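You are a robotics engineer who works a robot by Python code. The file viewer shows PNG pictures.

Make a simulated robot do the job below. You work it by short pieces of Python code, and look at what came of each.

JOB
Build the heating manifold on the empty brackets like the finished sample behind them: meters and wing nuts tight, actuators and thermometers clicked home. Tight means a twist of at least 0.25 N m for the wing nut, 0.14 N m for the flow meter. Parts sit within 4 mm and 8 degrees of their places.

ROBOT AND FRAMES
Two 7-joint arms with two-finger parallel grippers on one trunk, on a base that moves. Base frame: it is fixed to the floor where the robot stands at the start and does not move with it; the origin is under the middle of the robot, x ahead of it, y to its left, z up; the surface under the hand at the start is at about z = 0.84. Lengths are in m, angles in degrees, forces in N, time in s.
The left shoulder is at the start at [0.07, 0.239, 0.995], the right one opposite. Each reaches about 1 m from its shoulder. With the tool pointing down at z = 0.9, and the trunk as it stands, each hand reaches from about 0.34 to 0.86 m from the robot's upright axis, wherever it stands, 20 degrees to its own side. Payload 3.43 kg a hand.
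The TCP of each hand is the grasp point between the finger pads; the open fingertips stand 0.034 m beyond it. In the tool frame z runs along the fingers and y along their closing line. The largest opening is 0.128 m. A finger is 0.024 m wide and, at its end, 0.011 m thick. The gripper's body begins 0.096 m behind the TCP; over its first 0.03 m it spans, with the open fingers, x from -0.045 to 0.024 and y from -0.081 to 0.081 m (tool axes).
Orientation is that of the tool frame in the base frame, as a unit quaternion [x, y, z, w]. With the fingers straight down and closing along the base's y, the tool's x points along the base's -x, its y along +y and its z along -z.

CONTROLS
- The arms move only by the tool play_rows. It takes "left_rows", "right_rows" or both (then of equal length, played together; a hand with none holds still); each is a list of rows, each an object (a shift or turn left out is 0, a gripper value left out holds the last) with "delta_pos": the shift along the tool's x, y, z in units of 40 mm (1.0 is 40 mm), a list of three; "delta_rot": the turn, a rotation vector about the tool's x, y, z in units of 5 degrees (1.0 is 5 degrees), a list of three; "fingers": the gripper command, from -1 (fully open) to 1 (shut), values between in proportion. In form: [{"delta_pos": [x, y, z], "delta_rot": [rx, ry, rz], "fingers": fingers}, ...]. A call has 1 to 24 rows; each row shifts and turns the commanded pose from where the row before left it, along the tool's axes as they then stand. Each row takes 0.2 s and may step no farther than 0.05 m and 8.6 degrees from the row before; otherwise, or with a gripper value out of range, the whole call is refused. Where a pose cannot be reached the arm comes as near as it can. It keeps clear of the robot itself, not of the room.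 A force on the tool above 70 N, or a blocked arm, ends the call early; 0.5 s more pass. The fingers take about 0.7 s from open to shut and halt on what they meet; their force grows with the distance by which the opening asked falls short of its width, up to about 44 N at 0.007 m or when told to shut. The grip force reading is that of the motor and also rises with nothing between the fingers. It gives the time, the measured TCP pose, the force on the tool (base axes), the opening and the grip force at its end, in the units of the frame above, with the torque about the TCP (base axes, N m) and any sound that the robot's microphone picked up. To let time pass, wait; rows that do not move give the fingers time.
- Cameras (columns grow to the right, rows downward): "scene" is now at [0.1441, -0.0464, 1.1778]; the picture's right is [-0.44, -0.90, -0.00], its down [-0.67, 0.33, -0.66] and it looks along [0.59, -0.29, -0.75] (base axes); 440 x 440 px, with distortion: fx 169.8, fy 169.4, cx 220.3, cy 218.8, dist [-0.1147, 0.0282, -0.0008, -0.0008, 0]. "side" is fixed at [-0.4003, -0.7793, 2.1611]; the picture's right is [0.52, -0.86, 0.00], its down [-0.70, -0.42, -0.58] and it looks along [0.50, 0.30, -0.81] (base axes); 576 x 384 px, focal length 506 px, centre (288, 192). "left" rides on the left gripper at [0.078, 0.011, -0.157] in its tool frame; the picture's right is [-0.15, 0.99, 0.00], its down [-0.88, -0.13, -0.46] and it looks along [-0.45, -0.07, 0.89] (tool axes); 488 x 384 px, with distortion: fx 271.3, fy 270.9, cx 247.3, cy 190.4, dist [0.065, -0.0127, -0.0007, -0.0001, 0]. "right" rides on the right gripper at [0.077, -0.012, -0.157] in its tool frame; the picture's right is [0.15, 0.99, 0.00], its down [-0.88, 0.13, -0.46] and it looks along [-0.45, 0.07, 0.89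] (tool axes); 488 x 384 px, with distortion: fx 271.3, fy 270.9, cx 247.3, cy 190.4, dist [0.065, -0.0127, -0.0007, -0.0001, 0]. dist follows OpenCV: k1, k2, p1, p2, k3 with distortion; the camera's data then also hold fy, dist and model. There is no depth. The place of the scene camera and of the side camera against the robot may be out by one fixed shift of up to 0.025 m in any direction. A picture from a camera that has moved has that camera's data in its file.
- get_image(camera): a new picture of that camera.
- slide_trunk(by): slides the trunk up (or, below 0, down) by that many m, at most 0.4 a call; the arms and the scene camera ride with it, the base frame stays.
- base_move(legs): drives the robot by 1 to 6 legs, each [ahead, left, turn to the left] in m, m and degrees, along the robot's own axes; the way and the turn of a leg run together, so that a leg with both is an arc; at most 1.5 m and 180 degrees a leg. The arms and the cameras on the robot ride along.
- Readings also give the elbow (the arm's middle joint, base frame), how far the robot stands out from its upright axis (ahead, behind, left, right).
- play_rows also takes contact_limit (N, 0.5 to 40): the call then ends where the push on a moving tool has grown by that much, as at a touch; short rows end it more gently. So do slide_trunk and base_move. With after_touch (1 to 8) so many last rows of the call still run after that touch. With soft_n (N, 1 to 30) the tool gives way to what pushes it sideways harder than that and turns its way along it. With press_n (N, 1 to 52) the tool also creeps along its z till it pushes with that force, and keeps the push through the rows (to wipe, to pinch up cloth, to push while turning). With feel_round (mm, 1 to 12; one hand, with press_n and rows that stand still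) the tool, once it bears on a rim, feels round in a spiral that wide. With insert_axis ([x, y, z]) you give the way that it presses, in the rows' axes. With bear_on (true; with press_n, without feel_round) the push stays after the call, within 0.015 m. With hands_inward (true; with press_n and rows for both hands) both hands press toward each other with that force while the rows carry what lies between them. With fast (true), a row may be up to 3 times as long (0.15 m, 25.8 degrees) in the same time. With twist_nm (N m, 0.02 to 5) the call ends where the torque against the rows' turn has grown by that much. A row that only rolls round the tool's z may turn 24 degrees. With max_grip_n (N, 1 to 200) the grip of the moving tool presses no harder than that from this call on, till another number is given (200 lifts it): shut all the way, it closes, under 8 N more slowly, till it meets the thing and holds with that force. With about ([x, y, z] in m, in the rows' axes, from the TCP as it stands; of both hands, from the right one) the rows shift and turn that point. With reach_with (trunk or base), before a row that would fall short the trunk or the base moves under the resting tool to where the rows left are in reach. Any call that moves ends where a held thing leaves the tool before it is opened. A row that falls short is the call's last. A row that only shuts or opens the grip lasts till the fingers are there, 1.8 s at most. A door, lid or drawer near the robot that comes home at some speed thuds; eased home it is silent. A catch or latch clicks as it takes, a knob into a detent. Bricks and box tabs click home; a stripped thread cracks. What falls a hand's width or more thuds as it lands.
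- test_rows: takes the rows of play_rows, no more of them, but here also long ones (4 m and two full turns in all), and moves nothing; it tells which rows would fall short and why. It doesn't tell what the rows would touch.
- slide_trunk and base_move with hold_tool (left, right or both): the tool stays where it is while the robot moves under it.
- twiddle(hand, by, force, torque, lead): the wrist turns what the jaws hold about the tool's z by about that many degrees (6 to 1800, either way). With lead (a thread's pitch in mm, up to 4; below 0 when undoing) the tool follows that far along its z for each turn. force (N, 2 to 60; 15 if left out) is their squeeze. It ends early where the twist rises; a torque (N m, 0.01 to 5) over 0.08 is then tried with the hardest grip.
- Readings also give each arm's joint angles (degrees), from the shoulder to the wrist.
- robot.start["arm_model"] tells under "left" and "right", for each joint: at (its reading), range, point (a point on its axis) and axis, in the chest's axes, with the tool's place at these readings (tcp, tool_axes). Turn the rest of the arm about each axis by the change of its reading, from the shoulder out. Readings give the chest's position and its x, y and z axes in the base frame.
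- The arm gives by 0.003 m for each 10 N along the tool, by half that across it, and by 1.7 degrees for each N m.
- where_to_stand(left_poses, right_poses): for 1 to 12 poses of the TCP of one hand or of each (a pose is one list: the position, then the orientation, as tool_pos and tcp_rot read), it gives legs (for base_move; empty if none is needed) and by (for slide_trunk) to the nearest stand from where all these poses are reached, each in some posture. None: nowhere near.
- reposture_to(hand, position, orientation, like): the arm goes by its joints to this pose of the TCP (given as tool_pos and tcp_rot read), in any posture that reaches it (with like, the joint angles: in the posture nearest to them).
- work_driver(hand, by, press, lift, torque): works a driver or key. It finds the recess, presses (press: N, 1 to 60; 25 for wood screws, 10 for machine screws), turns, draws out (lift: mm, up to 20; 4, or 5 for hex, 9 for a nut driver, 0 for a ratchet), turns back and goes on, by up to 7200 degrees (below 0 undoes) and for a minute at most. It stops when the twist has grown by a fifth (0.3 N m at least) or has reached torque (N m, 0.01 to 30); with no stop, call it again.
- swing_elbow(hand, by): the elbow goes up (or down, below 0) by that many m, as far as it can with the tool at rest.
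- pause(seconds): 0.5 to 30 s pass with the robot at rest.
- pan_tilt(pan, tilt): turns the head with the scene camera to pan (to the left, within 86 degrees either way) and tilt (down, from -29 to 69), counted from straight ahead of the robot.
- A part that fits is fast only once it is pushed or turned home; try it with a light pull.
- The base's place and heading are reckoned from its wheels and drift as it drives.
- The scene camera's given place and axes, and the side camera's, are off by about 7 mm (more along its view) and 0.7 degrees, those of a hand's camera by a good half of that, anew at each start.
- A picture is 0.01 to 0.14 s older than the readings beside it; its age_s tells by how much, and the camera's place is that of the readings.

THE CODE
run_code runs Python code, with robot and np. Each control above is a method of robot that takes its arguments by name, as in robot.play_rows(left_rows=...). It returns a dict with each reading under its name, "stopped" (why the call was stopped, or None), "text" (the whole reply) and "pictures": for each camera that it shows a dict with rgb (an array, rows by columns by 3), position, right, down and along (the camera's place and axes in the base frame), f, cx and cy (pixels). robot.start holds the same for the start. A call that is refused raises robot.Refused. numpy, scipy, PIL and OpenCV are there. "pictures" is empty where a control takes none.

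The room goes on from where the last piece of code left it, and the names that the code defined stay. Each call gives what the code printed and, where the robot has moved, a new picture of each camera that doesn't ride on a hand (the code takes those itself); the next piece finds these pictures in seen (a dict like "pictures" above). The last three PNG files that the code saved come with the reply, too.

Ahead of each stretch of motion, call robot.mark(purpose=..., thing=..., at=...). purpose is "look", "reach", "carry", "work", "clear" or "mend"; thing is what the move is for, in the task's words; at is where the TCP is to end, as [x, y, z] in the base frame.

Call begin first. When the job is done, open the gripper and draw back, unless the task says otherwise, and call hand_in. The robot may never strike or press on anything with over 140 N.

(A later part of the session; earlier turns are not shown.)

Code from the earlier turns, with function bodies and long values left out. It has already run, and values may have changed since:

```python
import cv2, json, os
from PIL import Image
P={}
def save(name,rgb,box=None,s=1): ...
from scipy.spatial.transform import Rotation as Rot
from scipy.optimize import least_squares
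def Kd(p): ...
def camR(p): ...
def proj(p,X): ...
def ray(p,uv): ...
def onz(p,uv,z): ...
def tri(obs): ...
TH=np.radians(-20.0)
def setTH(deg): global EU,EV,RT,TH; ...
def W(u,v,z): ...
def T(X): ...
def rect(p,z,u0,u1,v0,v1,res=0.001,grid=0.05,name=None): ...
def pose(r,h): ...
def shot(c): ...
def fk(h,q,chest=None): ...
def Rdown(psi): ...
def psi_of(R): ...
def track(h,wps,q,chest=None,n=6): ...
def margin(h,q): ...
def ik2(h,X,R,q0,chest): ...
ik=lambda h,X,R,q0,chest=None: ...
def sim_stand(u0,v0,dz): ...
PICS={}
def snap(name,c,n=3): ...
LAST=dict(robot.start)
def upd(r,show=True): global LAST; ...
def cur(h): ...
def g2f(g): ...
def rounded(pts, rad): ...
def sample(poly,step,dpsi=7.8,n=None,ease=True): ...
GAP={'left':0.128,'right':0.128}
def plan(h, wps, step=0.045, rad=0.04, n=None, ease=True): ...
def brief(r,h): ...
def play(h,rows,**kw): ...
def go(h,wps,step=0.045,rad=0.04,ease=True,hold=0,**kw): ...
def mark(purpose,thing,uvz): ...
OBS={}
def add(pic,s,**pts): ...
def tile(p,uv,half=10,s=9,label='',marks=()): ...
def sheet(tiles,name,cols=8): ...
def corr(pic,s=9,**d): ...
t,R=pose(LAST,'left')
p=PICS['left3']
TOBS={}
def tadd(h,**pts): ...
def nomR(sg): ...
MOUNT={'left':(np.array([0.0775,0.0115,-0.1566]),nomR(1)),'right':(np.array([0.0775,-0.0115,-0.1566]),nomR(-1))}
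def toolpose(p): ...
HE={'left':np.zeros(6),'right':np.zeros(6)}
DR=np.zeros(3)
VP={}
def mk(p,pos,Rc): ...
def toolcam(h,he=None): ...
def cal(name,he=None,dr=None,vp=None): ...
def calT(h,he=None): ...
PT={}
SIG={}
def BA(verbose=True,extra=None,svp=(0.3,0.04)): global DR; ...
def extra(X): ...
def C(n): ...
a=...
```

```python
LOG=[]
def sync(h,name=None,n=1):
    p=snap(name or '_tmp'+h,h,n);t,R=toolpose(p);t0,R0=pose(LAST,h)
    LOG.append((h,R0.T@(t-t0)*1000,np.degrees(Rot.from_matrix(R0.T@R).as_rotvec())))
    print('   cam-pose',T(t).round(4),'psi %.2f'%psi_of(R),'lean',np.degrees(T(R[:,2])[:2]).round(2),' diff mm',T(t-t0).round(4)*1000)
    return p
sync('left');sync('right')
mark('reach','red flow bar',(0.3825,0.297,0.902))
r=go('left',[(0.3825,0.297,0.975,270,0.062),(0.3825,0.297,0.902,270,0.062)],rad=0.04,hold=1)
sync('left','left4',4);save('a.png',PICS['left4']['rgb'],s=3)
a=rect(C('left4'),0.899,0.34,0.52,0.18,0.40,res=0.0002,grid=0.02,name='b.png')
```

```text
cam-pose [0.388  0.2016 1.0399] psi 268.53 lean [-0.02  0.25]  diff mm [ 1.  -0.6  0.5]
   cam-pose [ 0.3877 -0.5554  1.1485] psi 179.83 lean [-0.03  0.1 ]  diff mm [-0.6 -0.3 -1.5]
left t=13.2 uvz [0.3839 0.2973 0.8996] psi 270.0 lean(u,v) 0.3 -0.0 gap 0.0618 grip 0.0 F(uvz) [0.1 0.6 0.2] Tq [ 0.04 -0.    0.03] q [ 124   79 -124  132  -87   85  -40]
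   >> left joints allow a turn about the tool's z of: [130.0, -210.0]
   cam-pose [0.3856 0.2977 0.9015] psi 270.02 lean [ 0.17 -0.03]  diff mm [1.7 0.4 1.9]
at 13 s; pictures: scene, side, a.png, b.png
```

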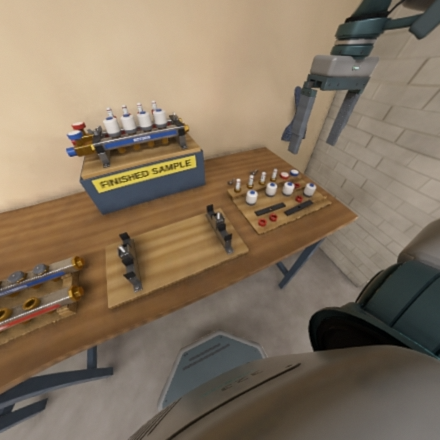

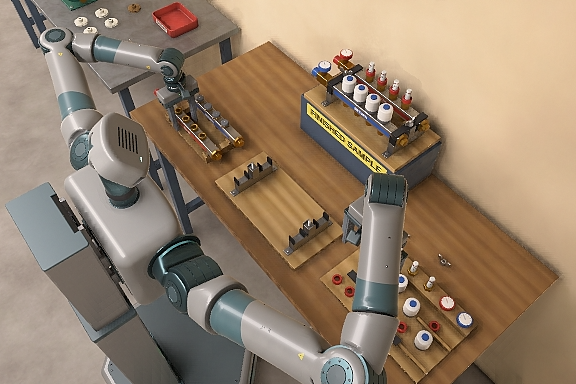

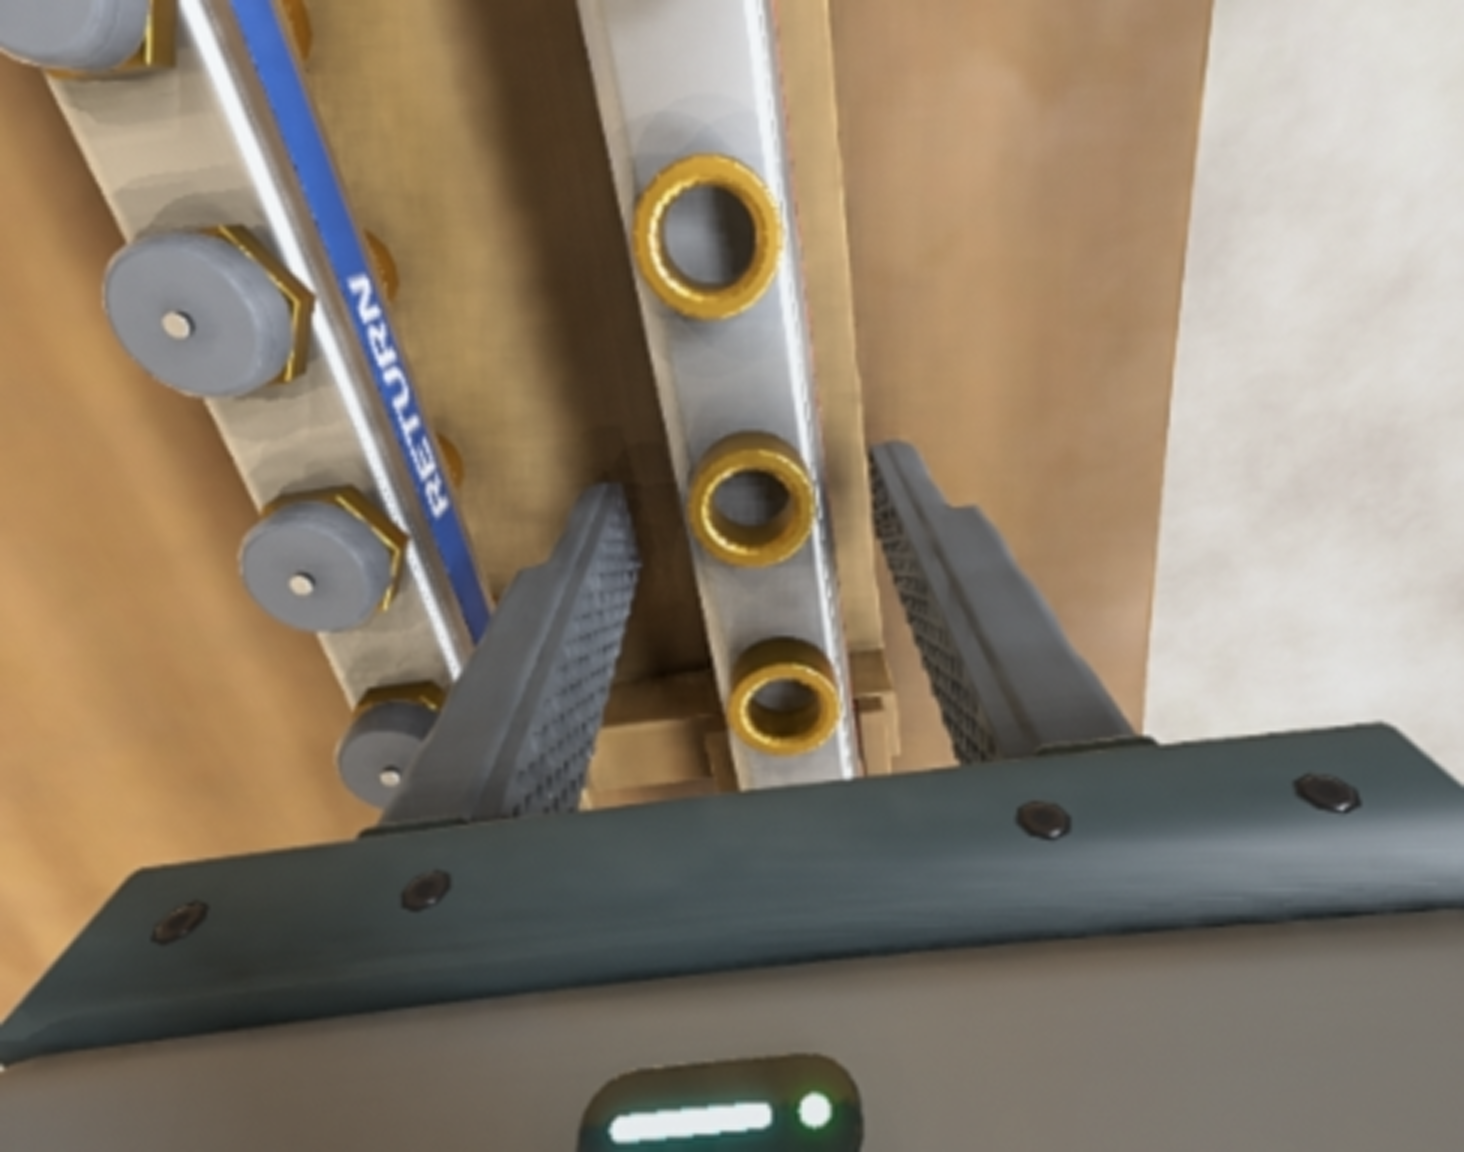

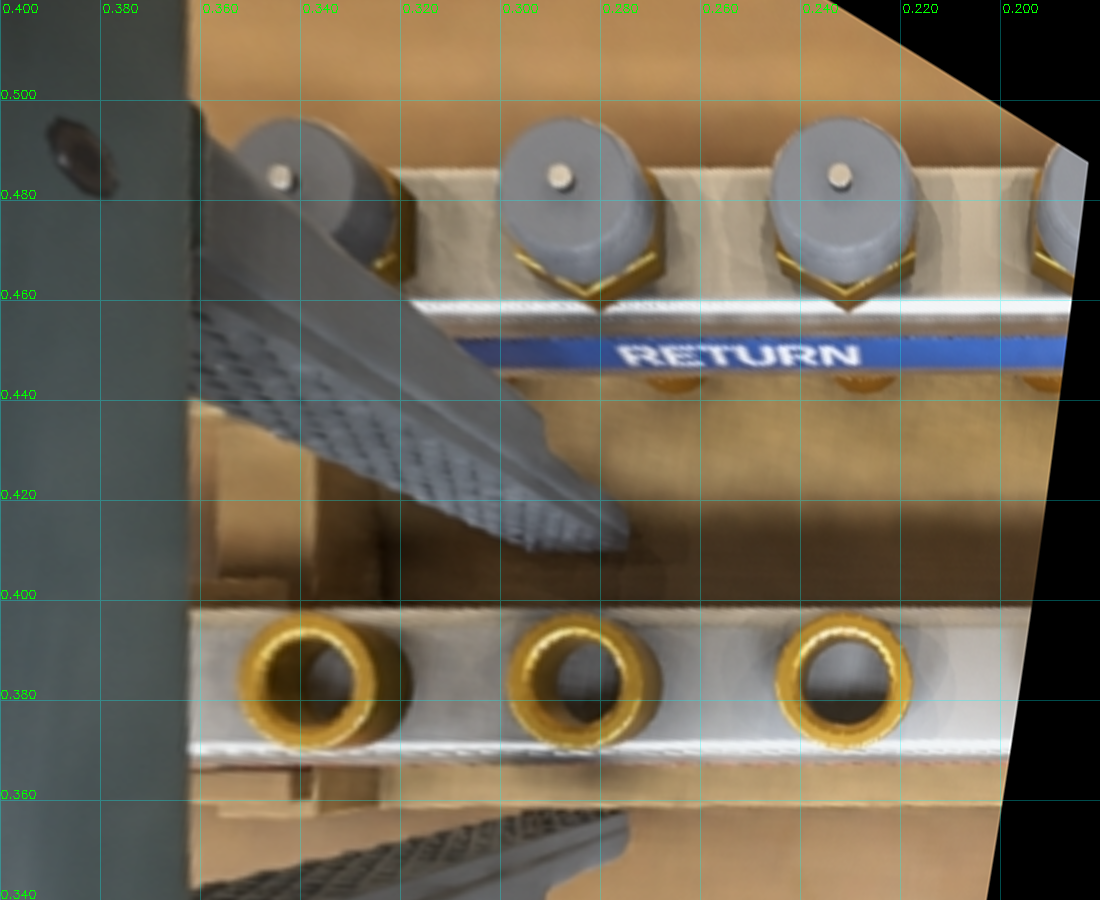

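```python
sync('left')
r=upd(robot.pause(seconds=0.5),False);brief(r,'left');brief(r,'right');sync('left');sync('right')
print(r['text'])
def circfit(p,c,r,w=0.002,sign=0,res=0.0001,chan=None,arc=None,it=3,fixr=False,show=None):
    # fit a level circle (bench coords c=(u,v,z), radius r) to the colour edge near it
    c=np.array(c,float);rgb=p['rgb'].astype(np.float32)
    lab=cv2.cvtColor(rgb/255,cv2.COLOR_RGB2Lab)
    ang=np.radians(np.arange(0,360,5.) if arc is None else np.concatenate([np.arange(a,b,4.) for a,b in arc]))
    for k in range(it):
        rs=np.arange(-w,w+1e-9,res)+r
        U=c[0]+np.outer(np.cos(ang),rs);V=c[1]+np.outer(np.sin(ang),rs)
        X=np.stack([U,V,np.full_like(U,c[2])],-1).reshape(-1,3)@RT.T
        uv=proj(p,X).astype(np.float32)
        S=cv2.remap(lab,uv[:,0].reshape(U.shape),uv[:,1].reshape(U.shape),cv2.INTER_CUBIC)
        from scipy.ndimage import gaussian_filter1d as gf
        G=gf(S,3,axis=1,order=1,mode='nearest')
        if chan is None: g=np.linalg.norm(G,axis=2)
        else: g=G@np.array(chan,float)
        j=g.argmax(1);ok=(j>1)&(j<len(rs)-2);wt=np.sqrt(np.maximum(g.max(1),0)/np.median(g.max(1))).clip(0,1.2)*ok
        pts=np.stack([U[np.arange(len(ang)),j],V[np.arange(len(ang)),j]],1)
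        s=least_squares(lambda x:wt*(np.hypot(pts[:,0]-x[0],pts[:,1]-x[1])-(r if fixr else x[2]))*1000,[c[0],c[1],r],loss='cauchy',f_scale=0.2,x_scale=0.001)
        c[:2]=s.x[:2];r=r if fixr else s.x[2]
        w=max(w*0.7,0.001)
    uv=proj(p,W(*c))[0]
    if show is not None:
        m=proj(p,np.c_[pts[ok],np.full(ok.sum(),c[2])]@RT.T);rad=np.abs(m-uv).max()
        half=int(rad*1.35+2);t=tile(p,uv,half=half,s=max(2,int(round(150/half))),label='r %.1f'%(r*1000),marks=m)
        show.append(cv2.resize(t,(280,280),interpolation=cv2.INTER_AREA))
    return c,r,uv,np.median(np.abs(s.fun[ok]))
tl=[]
for v,ks in (('left3',('r1','r2','r3','r4')),('left4',('r1','r2','r3')),('left2',('r4',))):
    for k in ks:
        c,rr,uv,e=circfit(C(v),(0.3825,0.3797-0.05*int(k[1]),0.9106),0.0085,chan=(1,0,1),show=tl);print(v,k,c,rr,e);OBS[(v,k)]=uv;SIG[(v,k)]=0.25
add('left4',3,b3=(176,324),b2=(300,584),b1=(390,777))
tl+=[cv2.resize(tile(PICS['left4'],OBS[('left4',k)]),(280,280)) for k in('b1','b2','b3')]
sheet(tl,'a.png',4)
```

```text
cam-pose [0.3856 0.2977 0.9015] psi 270.02 lean [ 0.17 -0.03]  diff mm [1.7 0.4 1.9]
left t=13.7 uvz [0.384  0.2971 0.8996] psi 270.0 lean(u,v) 0.2 -0.1 gap 0.0618 grip 0.0 F(uvz) [-0.4  0.   0.3] Tq [-0.    0.01 -0.01] q [ 123   79 -124  132  -87   85  -40]
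   >> left_mean force: [0.05, 0.02, -0.09]
   >> right_mean force: [-0.13, -0.11, 0.12]
right t=13.7 uvz [ 0.3885 -0.5547  1.1501] psi 179.9 lean(u,v) 0.0 0.0 gap 0.1281 grip 0.0 F(uvz) [ 0.4  0.6 -0.6] Tq [-0.02 -0.02 -0.01] q [ 158   68 -128  114  121 -105   42]
   >> left_mean force: [0.05, 0.02, -0.09]
   >> right_mean force: [-0.13, -0.11, 0.12]
   cam-pose [0.3856 0.2976 0.9015] psi 270.01 lean [ 0.16 -0.03]  diff mm [1.6 0.5 1.9]
   cam-pose [ 0.3879 -0.5551  1.1486] psi 179.82 lean [-0.03  0.08]  diff mm [-0.6 -0.4 -1.5]
clock: 13.7
left_tool_pos: [0.4637, 0.1438, 0.8996]
left_tcp_rot: [-0.57, 0.822, -0.002, 0.0]
left_ft_force: [-0.4, 0.2, 0.3]
left_mean force: [0.05, 0.02, -0.09]
left_ft_torque: [0.0, 0.01, -0.01]
left_finger_gap: 0.0618
left_gripper_force: 0.0
left_joint angles: [123.4, 79.2, -124.4, 131.5, -86.7, 84.8, -39.6]
left_elbow: [0.3209, 0.4516, 1.1684]
right_tool_pos: [0.1697, -0.6556, 1.1501]
right_tcp_rot: [0.179, 0.984, 0.0, 0.0]
right_ft_force: [0.6, 0.4, -0.6]
right_mean force: [-0.13, -0.11, 0.12]
right_ft_torque: [-0.02, -0.01, -0.01]
right_finger_gap: 0.1281
right_gripper_force: 0.0
right_joint angles: [157.8, 68.5, -128.4, 114.4, 120.6, -105.0, 42.1]
right_elbow: [-0.1431, -0.7459, 1.2826]
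trunk travel left (down, up): [-0.605, 0.335]
robot x, y, heading: [-0.0674, -0.1047, -20.6]
stands out: [0.477, 0.299, 0.734, 0.711]
chest position: [-0.0657, -0.1033, 1.122]
chest axes: [[0.9361, -0.3518, -0.0024], [0.3518, 0.9361, 0.0], [0.0022, -0.0008, 1.0]]
head pan, tilt: [-26.0, 48.4]
left3 r1 [0.382  0.3293 0.9106] 0.00815606192146079 0.21015863723528366
left3 r2 [0.3822 0.2796 0.9106] 0.008334534575471588 0.15733449372953695
left3 r3 [0.3825 0.2294 0.9106] 0.008252336652981043 0.10678064285830882
left3 r4 [0.3827 0.18   0.9106] 0.008383929080717882 0.10175774193452933
left4 r1 [0.3831 0.3295 0.9106] 0.008311758548702659 0.10316564506020316
left4 r2 [0.3834 0.28   0.9106] 0.008350791924628316 0.09502216632443963
left4 r3 [0.3835 0.2301 0.9106] 0.008429484075057827 0.08681181428760085
left2 r4 [0.383  0.1803 0.9106] 0.008216741522385218 0.1667858400820893
at 14 s; pictures: scene, side, a.png
```

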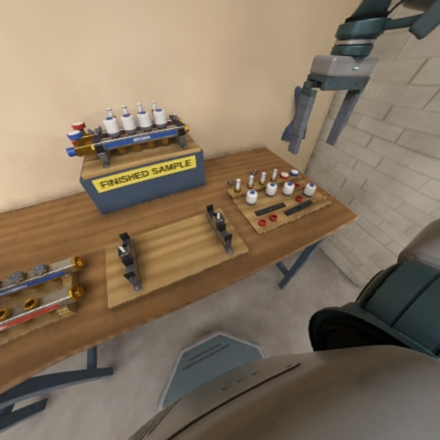

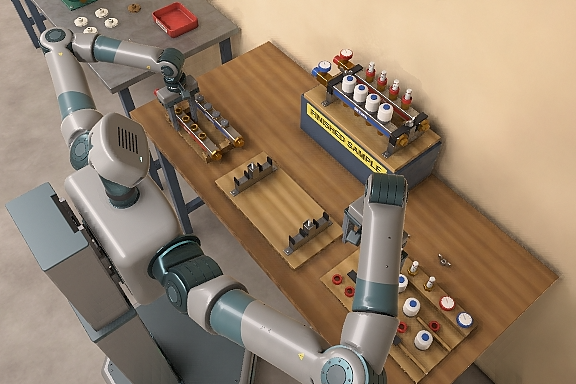

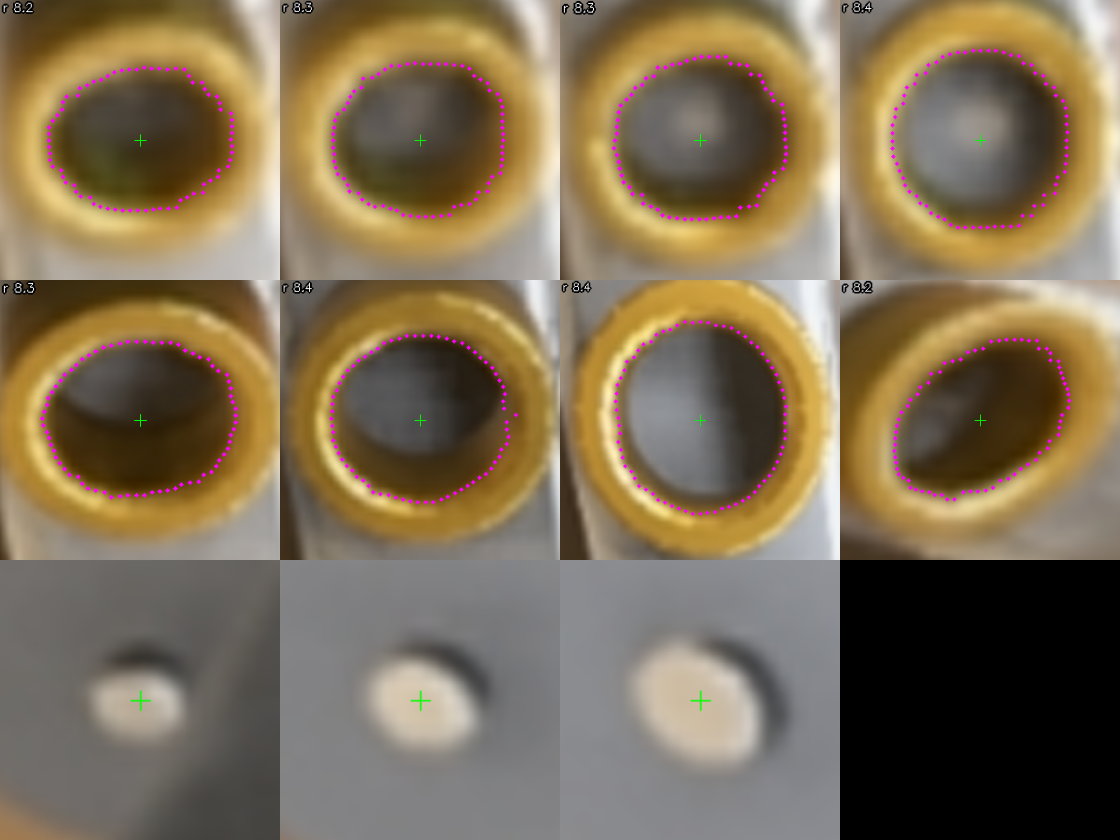

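```python
corr('left4',s=14,b1=(-3,4),b2=(1,5),b3=(-3,4))
BA(extra=extra,verbose=False,svp=(0.4,0.05));print({k:PT[k].round(4) for k in PT if k[0] in 'rbs' and len(k)<6});print(VP)
CP={}
def sync(h,name=None,n=1,quiet=False):
    p=snap(name or '_tmp'+h,h,n);t,R=toolpose(p);t0,R0=pose(LAST,h);CP[h]=(t,R)
    LOG.append((h,R0.T@(t-t0)*1000,np.degrees(Rot.from_matrix(R0.T@R).as_rotvec())))
    if not quiet: print('   cam-pose',T(t).round(4),'psi %.2f'%psi_of(R),'lean',np.degrees(T(R[:,2])[:2]).round(2),' diff mm',T(t-t0).round(4)*1000)
    return p
def cur(h):
    t,R=CP[h];return np.r_[T(t),psi_of(R)]
LEAN={'left':np.zeros(2),'right':np.zeros(2)}
def Rtar(h,psi):
    l=np.radians(LEAN[h]);return Rot.from_rotvec(W(l[1],-l[0],0)).as_matrix()@Rdown(psi)
def plan(h,wps,step=0.045,rad=0.04,n=None,ease=True,keep=False):
    sync(h,quiet=True)
    c=cur(h);g=GAP[h];pts=[np.r_[c,g]];useg=any(len(w)>4 for w in wps)
    for w in wps:
        if len(w)>4: g=w[4]
        pts.append(np.r_[[pts[-1][i] if w[i] is None else w[i] for i in range(4)],g])
    k=np.round((pts[1][3]-pts[0][3])/360) if abs(pts[1][3]-pts[0][3])>270 else 0
    pts[0][3]+=360*k
    Sm=sample(rounded(pts,rad),step,n=n,ease=ease)
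    t,R=CP[h];rows=[]
    E=Rot.from_matrix(R@Rtar(h,pts[0][3]).T).as_rotvec()
    for i,s in enumerate(Sm):
        X=W(*s[:3]);f=1 if keep else max(0,1-(i+1)/min(len(Sm),4))
        Rn=Rot.from_rotvec(E*f).as_matrix()@Rtar(h,s[3])
        row={'delta_pos':[float(x) for x in R.T@(X-t)/0.04],'delta_rot':[float(x) for x in np.degrees(Rot.from_matrix(R.T@Rn).as_rotvec())/5]}
        if useg: row['fingers']=g2f(s[4])
        rows.append(row);t,R=X,Rn
    return rows,(g if useg else GAP[h])
def go(h,wps,step=0.045,rad=0.04,ease=True,hold=0,pic=None,keep=False,tail=(),**kw):
    rows,g=plan(h,wps,step,rad,ease=ease,keep=keep);rows+= [{}]*hold+list(tail)
    r=play(h,rows,**kw);GAP[h]=g
    for t in tail:
        if 'fingers' in t: GAP[h]=(1-t['fingers'])*0.064
    sync(h,pic,4 if pic else 1);return r
print(T(Rtar('left',270)[:,2]))
r=go('left',[(0.3832,0.2975,0.9015,270,0.045)],tail=[{'fingers':1.0}],pic='left5')
```

```text
rms 0.232
HE L [ 3.27 -1.35 -2.25 -0.05 -0.34  0.33] [0.66 0.31 1.24 0.06 0.12 0.07]
HE R [-3.32  3.82 -0.07 -0.27 -0.05 -0.45] [0.66 0.27 1.25 0.07 0.14 0.07]
drift [ 1.02 -0.57 -0.56] g [  23.41 -103.25   52.51   28.79   -0.45    0.24    0.22]
big {('left', 'fd'): array([-0.2,  1.6])}
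{'b1': array([0.4729, 0.3303, 0.9162]), 'b3': array([0.4729, 0.2299, 0.9163]), 'b4': array([0.4731, 0.1804, 0.9163]), 'r4': array([0.3832, 0.1801, 0.9108]), 'ring1': array([ 0.4018, -0.467 ,  0.8543]), 'ring2': array([ 0.4041, -0.5169,  0.8543]), 'sLs': array([ 0.7194, -0.0398,  1.0191]), 'sRs': array([ 0.7208, -0.3112,  1.0191]), 'studL': array([ 0.4284, -0.0397,  0.9437]), 'studR': array([ 0.4286, -0.3121,  0.9437]), 'b2': array([0.473 , 0.2802, 0.9162]), 'r1': array([0.3826, 0.3294, 0.9108]), 'r2': array([0.3829, 0.2796, 0.9108]), 'r3': array([0.383 , 0.2297, 0.9108])}
{'left0': array([ 0.0037,  0.3522,  0.0751,  0.0315,  0.0025, -0.0033]), 'left1': array([-0.088 ,  0.1134, -0.0577,  0.0172,  0.005 ,  0.0248]), 'left2': array([ 0.036 , -0.0796, -0.5056,  0.0062,  0.    , -0.0285]), 'left3': array([ 0.2664, -0.0977, -0.046 , -0.0115, -0.0105, -0.0039]), 'right0': array([ 0.0065, -0.3595,  0.2274, -0.004 ,  0.0006, -0.017 ]), 'right1': array([ 0.2141,  0.1164,  0.218 ,  0.018 , -0.0212, -0.0056]), 'left4': array([-0.4907, -0.0457,  0.0271,  0.0097,  0.0014, -0.0202])}
[ 0.  0. -1.]
left t=14.7 uvz [0.3834 0.2981 0.9018] psi 269.9 lean(u,v) 0.0 -0.2 gap 0.0315 grip 44.0 F(uvz) [ 2.3 -1.2  0.2] Tq [-0.04 -0.    0.01] q [ 123   79 -124  132  -87   85  -40]
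   >> left joints allow a turn about the tool's z of: [130.0, -210.0]
   cam-pose [0.3833 0.2969 0.9019] psi 270.08 lean [-0.01  0.07]  diff mm [-0.  -1.2  0.1]
at 15 s; pictures: scene, side
```

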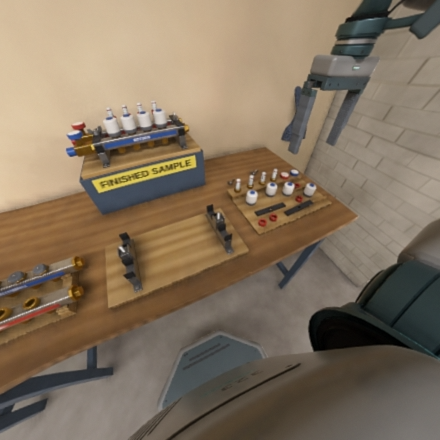

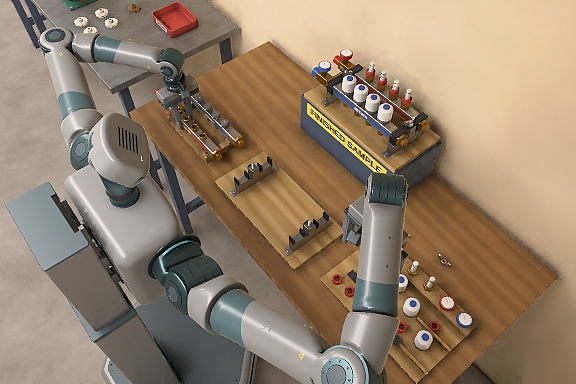

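```python
def go2(lw,rw,step=0.045,rad=0.04,hold=0,pics=(None,None),**kw):
    a,_=plan('left',lw,step,rad);b,_=plan('right',rw,step,rad);n=max(len(a),len(b))
    a,ga=plan('left',lw,step,rad,n=n);b,gb=plan('right',rw,step,rad,n=n);a+=[{}]*hold;b+=[{}]*hold
    for i in range(0,len(a),24):
        r=upd(robot.play_rows(left_rows=a[i:i+24],right_rows=b[i:i+24],**kw),False);brief(r,'left');brief(r,'right')
        if r.get('stopped'): break
    GAP['left']=ga;GAP['right']=gb
    for h,p in zip(('left','right'),pics): sync(h,p,4 if p else 1)
    return r
mark('carry','red flow bar',(0.4733,-0.1336,0.925))
r=go2([(0.3833,0.297,1.02,270),(0.4733,-0.1336,1.025,270),(0.4733,-0.1336,0.968,270)],[(0.44,-0.50,1.09,215,0.055)],rad=[0.05,0.04] if False else 0.045,hold=2,pics=('left6','right6'))
save('a.png',PICS['left6']['rgb'],s=3);save('b.png',PICS['right6']['rgb'],s=3)
```

```text
left t=19.3 uvz [ 0.472  -0.1338  0.969 ] psi 270.0 lean(u,v) -0.1 0.3 gap 0.0315 grip 44.1 F(uvz) [ -0.3  -0.2 -10.6] Tq [ 0.15  0.   -0.02] q [ 118   13 -110  109  -68   70   -2]
   >> left_mean force: [-0.06, 0.03, -10.75]
   >> right_mean force: [-0.06, 0.05, -0.06]
   >> left joints allow a turn about the tool's z of: [170.0, -210.0]
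   >> right joints allow a turn about the tool's z of: [160.0, -190.0]
right t=19.3 uvz [ 0.4395 -0.5004  1.0908] psi 214.9 lean(u,v) -0.3 -0.0 gap 0.0549 grip 0.2 F(uvz) [-0.   0.4 -0.4] Tq [ 0.    0.04 -0.01] q [ 142   63 -122  116  116  -95   13]
   >> left_mean force: [-0.06, 0.03, -10.75]
   >> right_mean force: [-0.06, 0.05, -0.06]
   >> left joints allow a turn about the tool's z of: [170.0, -210.0]
   >> right joints allow a turn about the tool's z of: [160.0, -190.0]
   cam-pose [ 0.4729 -0.1349  0.9696] psi 269.97 lean [-0.03  0.25]  diff mm [ 0.9 -1.1  0.6]
   cam-pose [ 0.4408 -0.4996  1.0918] psi 215.07 lean [-0.18  0.07]  diff mm [1.3 0.8 1. ]
at 19 s; pictures: scene, side, a.png, b.png
```

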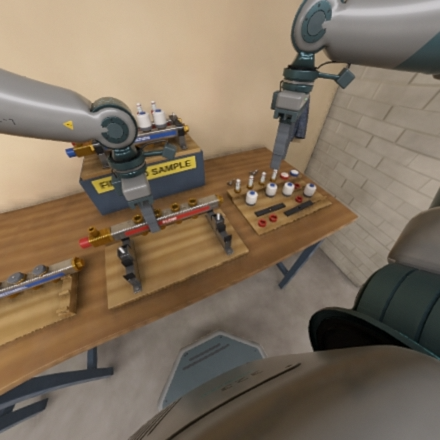

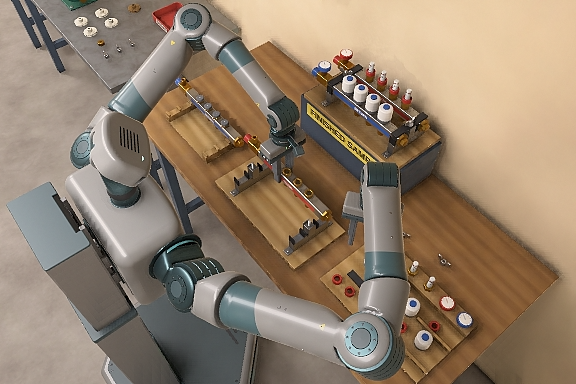

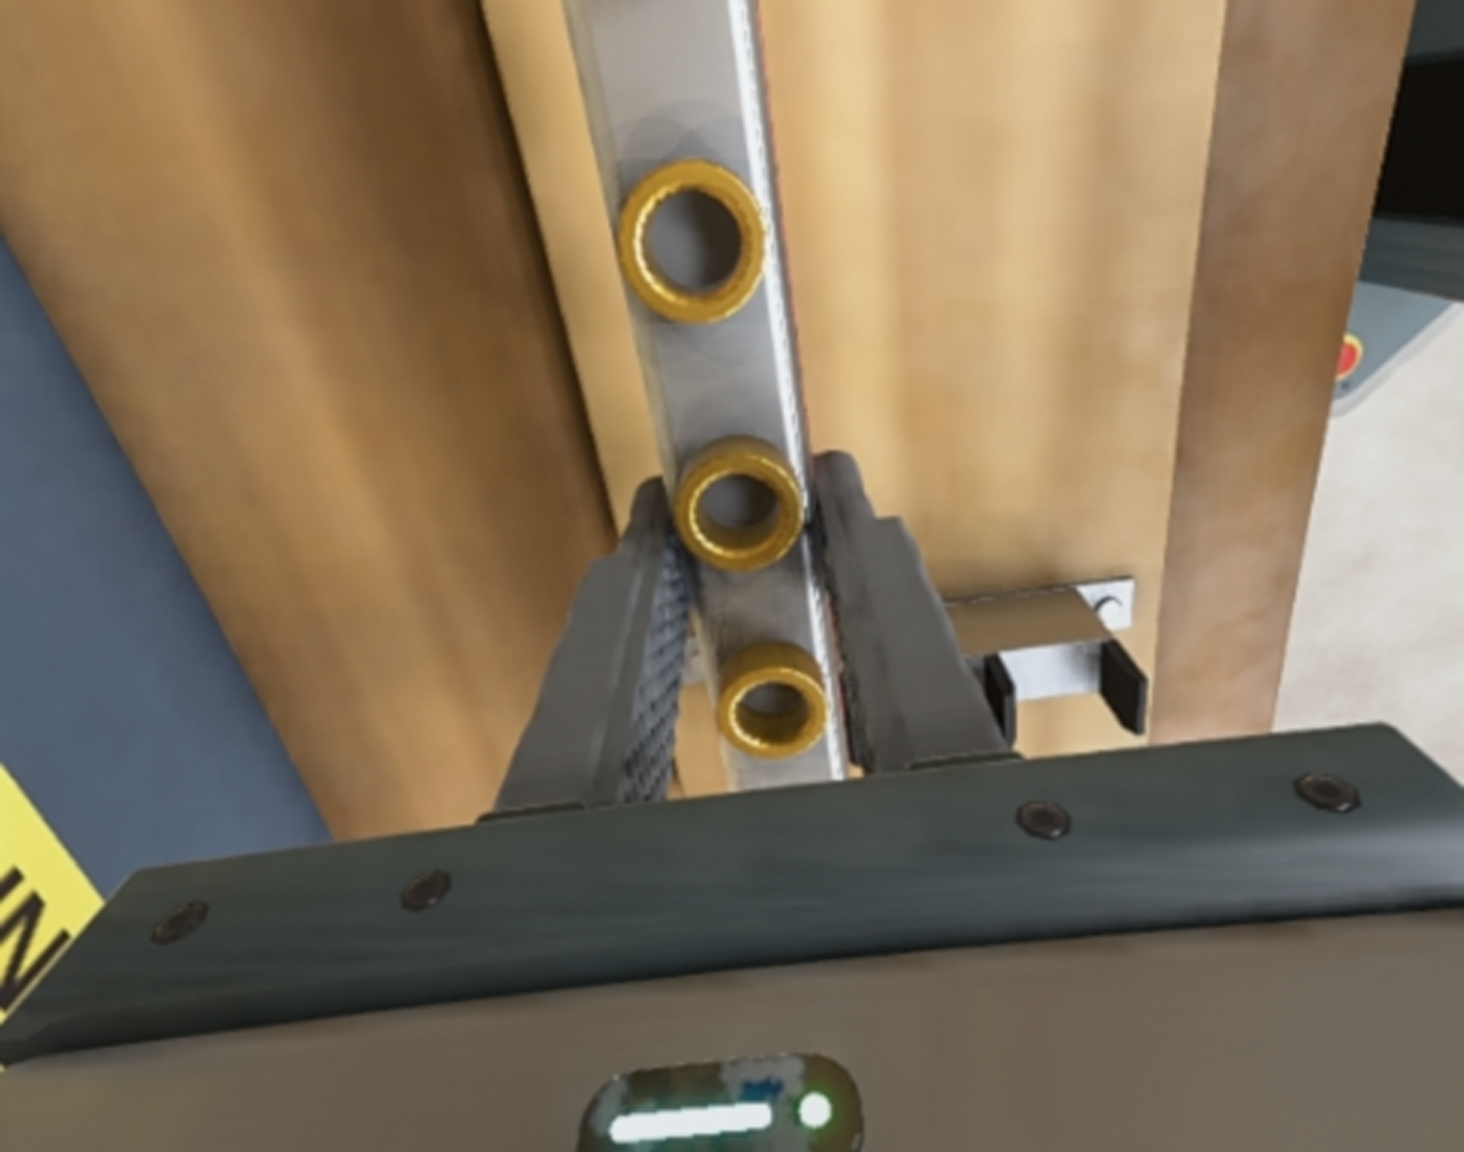

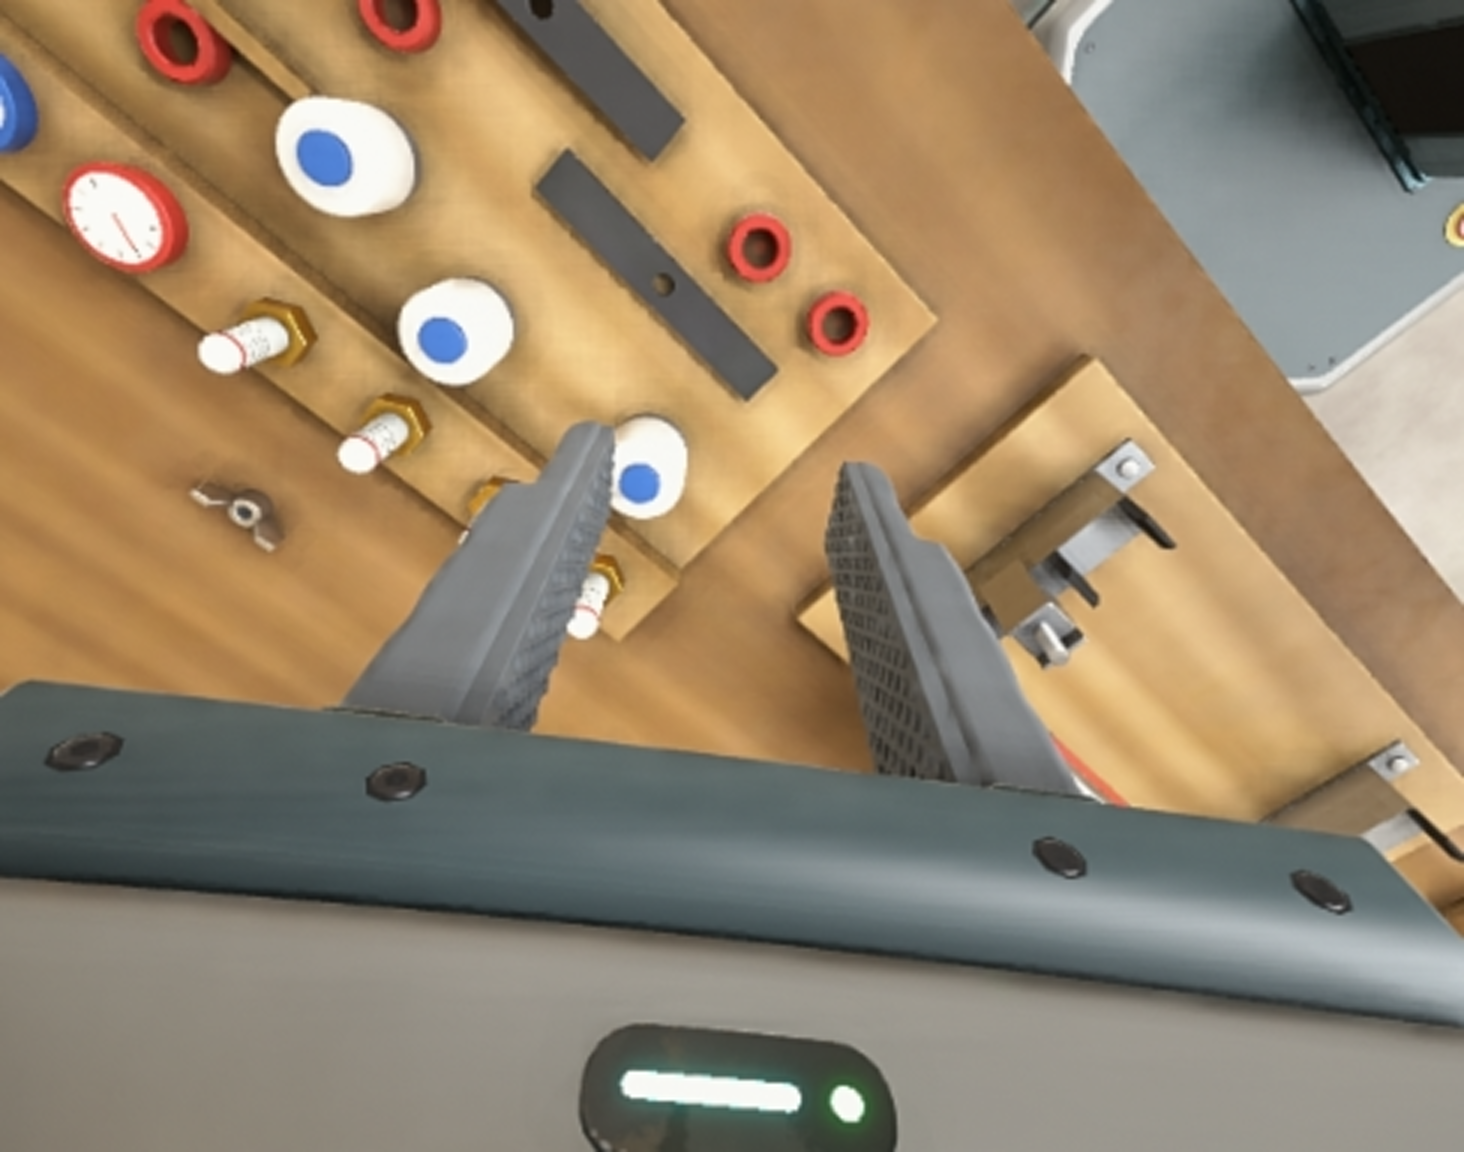

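```python
add('right6',3,RBnear=(1129,467),LBnear=(1399,763),studR=(1058,655),boardNR=(1095,357),ring1=(838,325),ring2=(759,248),hole1=(663,284),act1=(639,483),act2=(441,340),act3=(323,157),m1=(581,624),m3=(356,455),m4=(220,354),wing2=(244,512),thR=(113,216),hole2=(541,6))
add('left6',3,LBnear=(1108,609))
ks=[k for k in OBS if k[0] in('right6','left6')]
def pred(a,b):
    return [proj(C(a),W(*PT[b]))[0]] if b in PT else []
sheet([tile(PICS[a],OBS[(a,b)],half=12,s=8,label=a+' '+b,marks=pred(a,b)) for a,b in ks],'a.png',6)
tl=[]
for v in('left5','left6'):
    t,R=toolpose(PICS[v]);t=T(t)
    for k,dv in(('r1',0.0326),('r2',-0.0173),('r3',-0.0672)):
        c,rr,uv,e=circfit(C(v),(t[0],t[1]+dv,t[2]+0.0089),0.0084,chan=(1,0,1),show=tl);print(v,k,c,(c-t).round(4),rr,uv)
```

```text
left5 r1 [0.3836 0.3295 0.9108] [0.0002 0.0326 0.0089] 0.008347858834965959 [257.0426 237.0433]
left5 r2 [0.3839 0.2796 0.9108] [ 0.0006 -0.0174  0.0089] 0.008442828531985122 [245.2617 170.6203]
left5 r3 [0.384  0.2295 0.9108] [ 0.0007 -0.0674  0.0089] 0.008485860162752197 [229.9406  81.2046]
left6 r1 [ 0.4732 -0.1021  0.9785] [0.0003 0.0328 0.0089] 0.008486793172973767 [257.087  237.2617]
left6 r2 [ 0.4735 -0.1523  0.9785] [ 0.0006 -0.0174  0.0089] 0.008378181358832176 [245.2519 170.6475]
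left6 r3 [ 0.4734 -0.2024  0.9785] [ 0.0005 -0.0675  0.0089] 0.00843018921156034 [229.9775  81.0871]
at 19 s; pictures: a.png
```

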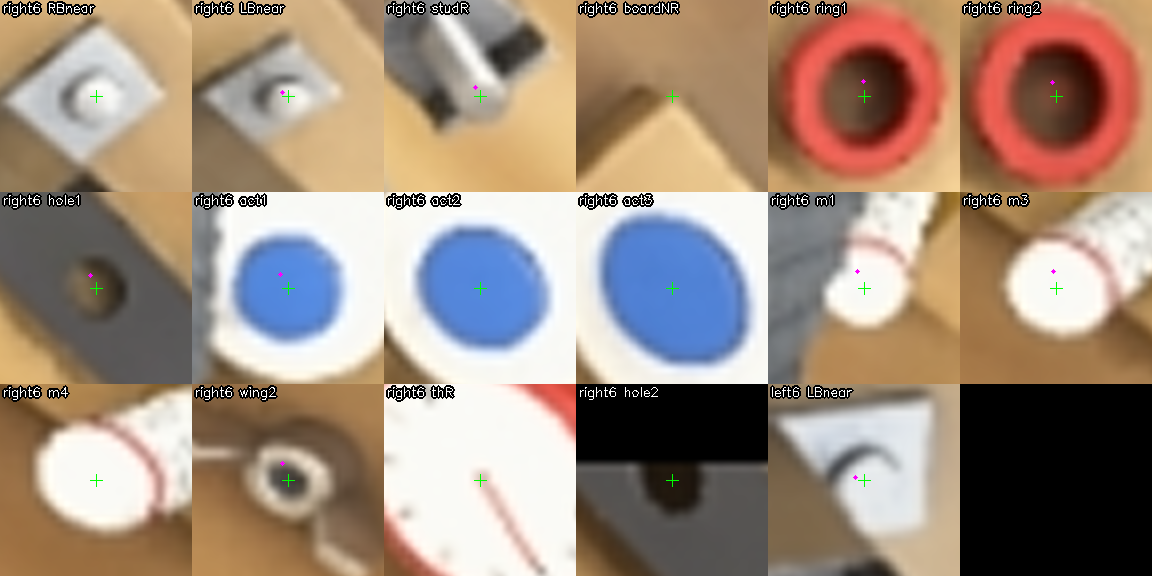

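```python
corr('right6',s=8,RBnear=(0,2),LBnear=(0,0),studR=(3,5),boardNR=(-1,3),ring1=(0,-1),ring2=(1,0),act2=(2,0),act3=(2,2),m1=(2,0),m3=(2,0),m4=(-2,-2),wing2=(0,0),thR=(2,-2),hole2=(0,2));SIG[('right6','hole2')]=0.7
corr('left6',s=8,LBnear=(6,5));SIG[('left6','LBnear')]=0.6
def rp(u,v,z,psi,lu,lv,th=-20.5):
    old=np.degrees(TH);setTH(th);l=np.radians([lu,lv]);o=(W(u,v,z),Rot.from_rotvec(W(l[1],-l[0],0)).as_matrix()@Rdown(psi));setTH(old);return o
PICS['left0']['rp']=pose(robot.start,'left');PICS['right0']['rp']=pose(robot.start,'right')
PICS['left1']['rp']=(np.array([0.4679,-0.3463,1.2248]),Rot.from_quat([0.179,0.984,0.001,-0.001]).as_matrix())
PICS['right1']['rp']=(np.array([0.1671,-0.6574,1.1485]),Rot.from_quat([0.179,0.984,0.001,0]).as_matrix())
PICS['left2']['rp']=rp(0.4382,-0.059,1.0623,204.9,0,-0.1,-20);PICS['left3']['rp']=rp(0.3888,0.1988,1.0394,268.1,-0.1,0.1,-20)
PICS['left4']['rp']=rp(0.3839,0.2973,0.8996,270,0.25,-0.05);PICS['left5']['rp']=rp(0.3834,0.2981,0.9018,269.9,0,-0.2)
PICS['left6']['rp']=pose(LAST,'left');PICS['right6']['rp']=pose(LAST,'right')
def campose(p):
    m,Rm=MOUNT[p['cam']];R=camR(p).T@Rm;return p['position']-R@m,R
for n in PICS:
    if 'rp' in PICS[n]:
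        t,R=campose(PICS[n]);t0,R0=PICS[n]['rp'];print(n,(R0.T@(t-t0)*1000).round(2),np.degrees(Rot.from_matrix(R0.T@R).as_rotvec()).round(2))
WF=[0.5,0.5]
def toolpose(p):
    t,R=campose(p)
    if 'rp' not in p: return t,R
    t0,R0=p['rp'];return t+(t0-t)*WF[0],R@Rot.from_rotvec(Rot.from_matrix(R.T@R0).as_rotvec()*WF[1]).as_matrix()
import io,contextlib
for w in ((0,0),(0.5,0.5),(1,1)):
    WF[:]=w
    for p in PICS.values(): p.pop('_tp',None)
    print('W',w);BA(extra=extra,verbose=False,svp=(0.5,0.08))
    a=np.array([VP[v] for v in VP]);print('vp rms',np.sqrt((a[:,:3]**2).mean()).round(3),np.sqrt((a[:,3:]**2).mean()).round(4))
```

```text
left0 [-0.18 -0.28 -0.59] [-0.09 -0.07  0.01]
right0 [ 0.23 -0.58  0.65] [0.01 0.09 0.06]
left1 [-1.15  0.9  -0.58] [ 0.   -0.13 -0.06]
right1 [-1.45 -0.01 -0.  ] [ 0.03  0.06 -0.02]
left2 [-1.43 -0.36 -1.19] [ 0.03 -0.09  0.07]
left3 [ 0.58 -0.98 -0.53] [ 0.07 -0.15  0.07]
left4 [-0.42 -1.67 -1.89] [-0.08 -0.02 -0.02]
left5 [ 1.15  0.05 -0.08] [-0.01 -0.27 -0.18]
left6 [ 1.14 -0.86 -0.65] [0.03 0.07 0.  ]
right6 [-1.53 -0.09 -0.99] [-0.02 -0.1  -0.21]
W (0, 0)
rms 0.211
HE L [ 3.32 -1.16 -2.77 -0.01 -0.28  0.35] [0.67 0.31 1.26 0.06 0.11 0.06]
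HE R [-3.36  3.6  -0.58 -0.34  0.04 -0.49] [0.66 0.25 1.27 0.06 0.13 0.06]
drift [ 1.05 -0.67 -0.55] g [  22.91 -103.12   53.09   29.11   -0.42    0.36    0.38]
big {('left', 'fd'): array([-0.2,  1.6])}
vp rms 0.359 0.0416
W (0.5, 0.5)
rms 0.211
HE L [ 3.36 -1.11 -2.82 -0.01 -0.29  0.35] [0.67 0.31 1.27 0.06 0.11 0.06]
HE R [-3.39  3.53 -0.64 -0.35  0.06 -0.5 ] [0.66 0.25 1.27 0.06 0.13 0.06]
drift [ 0.51 -0.2  -0.6 ] g [  22.62 -102.87   53.37   29.27   -0.42    0.36    0.4 ]
big {('left', 'fd'): array([-0.2,  1.6])}
vp rms 0.295 0.0383
W (1, 1)
rms 0.218
HE L [ 3.38 -1.07 -2.86 -0.02 -0.3   0.35] [0.68 0.31 1.27 0.06 0.11 0.06]
HE R [-3.43  3.46 -0.68 -0.36  0.08 -0.52] [0.67 0.26 1.28 0.06 0.13 0.06]
drift [-0.02  0.28 -0.66] g [  22.35 -102.64   53.64   29.41   -0.42    0.37    0.42]
big {('left6', 'LBnear'): array([-0.2, -0.9]), ('left', 'fd'): array([-0.3,  1.6])}
vp rms 0.296 0.0436
at 19 s; pictures: none, as the robot has not moved
```

```python
WF[:]=(0.5,0.5)
for p in PICS.values(): p.pop('_tp',None)
def sync(h,name=None,n=1,quiet=False):
    p=snap(name or '_tmp'+h,h,n);p['rp']=pose(LAST,h);p['gap']=LAST[h+'_finger_gap'];t,R=toolpose(p);CP[h]=(t,R)
    if not quiet: print('   fused',h,T(t).round(4),'psi %.2f'%psi_of(R),'lean',np.degrees(T(R[:,2])[:2]).round(2))
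    return p
BA(extra=extra,verbose=True,svp=(0.5,0.07))
sync('left')
a=np.hstack([rect(cal(v,vp=vp),z,0.335,0.435,-0.07,-0.01,res=0.00015,grid=0.01) for v,z,vp in(('left6',0.890,None),('left6',0.915,None),('left2',0.890,VP['left2']),('left2',0.915,VP['left2']))]);Image.fromarray(a).save('a.png')
a=np.hstack([rect(C(v),z,0.335,0.435,-0.34,-0.28,res=0.00015,grid=0.01) for v,z in(('right6',0.890),('right6',0.915),('right1',0.890),('right1',0.915))]);Image.fromarray(a).save('b.png')
```

```text
rms 0.213
HE L [ 3.39 -1.13 -2.85 -0.02 -0.3   0.35] [0.67 0.3  1.26 0.06 0.11 0.06]
HE R [-3.35  3.53 -0.66 -0.35  0.05 -0.5 ] [0.66 0.25 1.27 0.06 0.12 0.06]
drift [ 0.5  -0.19 -0.6 ] g [  22.67 -102.92   53.35   29.26   -0.41    0.37    0.41]
big {('left', 'fd'): array([-0.2,  1.6])}
LBfar [ 0.5049 -0.0402  0.8588] [0.6 0.5 1.6]
LBnear [ 0.3487 -0.04    0.8588] [0.5 0.6 1.6]
RBfar [ 0.5053 -0.3104  0.8588] [0.6 0.6 1.6]
RBnear [ 0.3488 -0.3104  0.8588] [0.7 0.7 1.6]
act1 [ 0.5113 -0.4892  0.8948] [0.7 0.6 1.7]
act2 [ 0.5193 -0.5897  0.8954] [2.4 1.7 6.6]
act3 [ 0.4933 -0.6579  0.8965] [1.3 2.  5. ]
b1 [0.4718 0.3297 0.9164] [0.9 0.7 1.7]
b2 [0.4719 0.2797 0.9164] [0.8 0.6 1.7]
b3 [0.4718 0.2294 0.9164] [0.7 0.5 1.7]
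b4 [0.4721 0.18   0.9164] [0.7 0.6 1.7]
boardFL [0.5266 0.0399 0.851 ] [0.7 0.6 1.7]
boardFR [ 0.5277 -0.3643  0.851 ] [0.7 0.7 1.7]
boardNR [ 0.3278 -0.3651  0.851 ] [0.7 0.8 1.7]
hole1 [ 0.4452 -0.5366  0.8504] [0.7 0.6 1.8]
hole2 [ 0.4011 -0.6378  0.8538] [0.9 1.5 5.8]
m1 [ 0.5774 -0.466   0.9134] [0.7 0.6 1.6]
m2 [ 0.5772 -0.5261  0.9134] [0.7 0.7 1.6]
m3 [ 0.577  -0.5858  0.9134] [0.8 0.7 1.6]
m4 [ 0.577  -0.646   0.9134] [0.8 0.8 1.6]
r1 [0.3817 0.3287 0.9109] [0.6 0.9 1.7]
r2 [0.3819 0.2791 0.9109] [0.5 0.7 1.7]
r3 [0.382  0.2292 0.9109] [0.5 0.5 1.7]
r4 [0.3822 0.1797 0.9109] [0.5 0.6 1.7]
ring1 [ 0.4009 -0.4662  0.857 ] [0.7 0.5 1.6]
ring2 [ 0.403  -0.5158  0.857 ] [0.7 0.6 1.6]
sLs [ 0.7178 -0.0403  1.0198] [0.9 0.7 1.8]
sRs [ 0.7193 -0.3111  1.0198] [1.  0.8 1.8]
studL [ 0.427  -0.0403  0.9459] [0.5 0.5 1.4]
studR [ 0.4276 -0.3117  0.9458] [0.6 0.5 1.4]
thR [ 0.5713 -0.7073  0.8857] [2.4 3.6 6.3]
wing1 [ 0.6575 -0.4789  0.8476] [0.9 0.8 1.9]
wing2 [ 0.6812 -0.6172  0.8476] [1.  1.  1.9]
{'left0': array([ 0.02,  0.43,  0.08,  0.05,  0.01, -0.01]), 'left1': array([ 0.05,  0.28,  0.05,  0.03, -0.01,  0.07]), 'left2': array([ 0.16, -0.12, -0.38,  0.01, -0.  , -0.07]), 'left3': array([-0.08, -0.11, -0.23, -0.02,  0.  , -0.01]), 'left4': array([-0.47,  0.02,  0.23,  0.02, -0.  , -0.03]), 'left6': array([ 0.07, -0.33, -0.26, -0.02, -0.01,  0.01]), 'right0': array([-0.01, -0.43,  0.12, -0.01,  0.  , -0.02]), 'right1': array([ 0.83,  0.49,  0.54,  0.05, -0.08, -0.02]), 'right6': array([-0.46, -0.19, -0.13,  0.02,  0.03, -0.02])}
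   fused left [ 0.4725 -0.1343  0.9693] psi 269.97 lean [-0.04  0.29]
at 19 s; pictures: a.png, b.png
```

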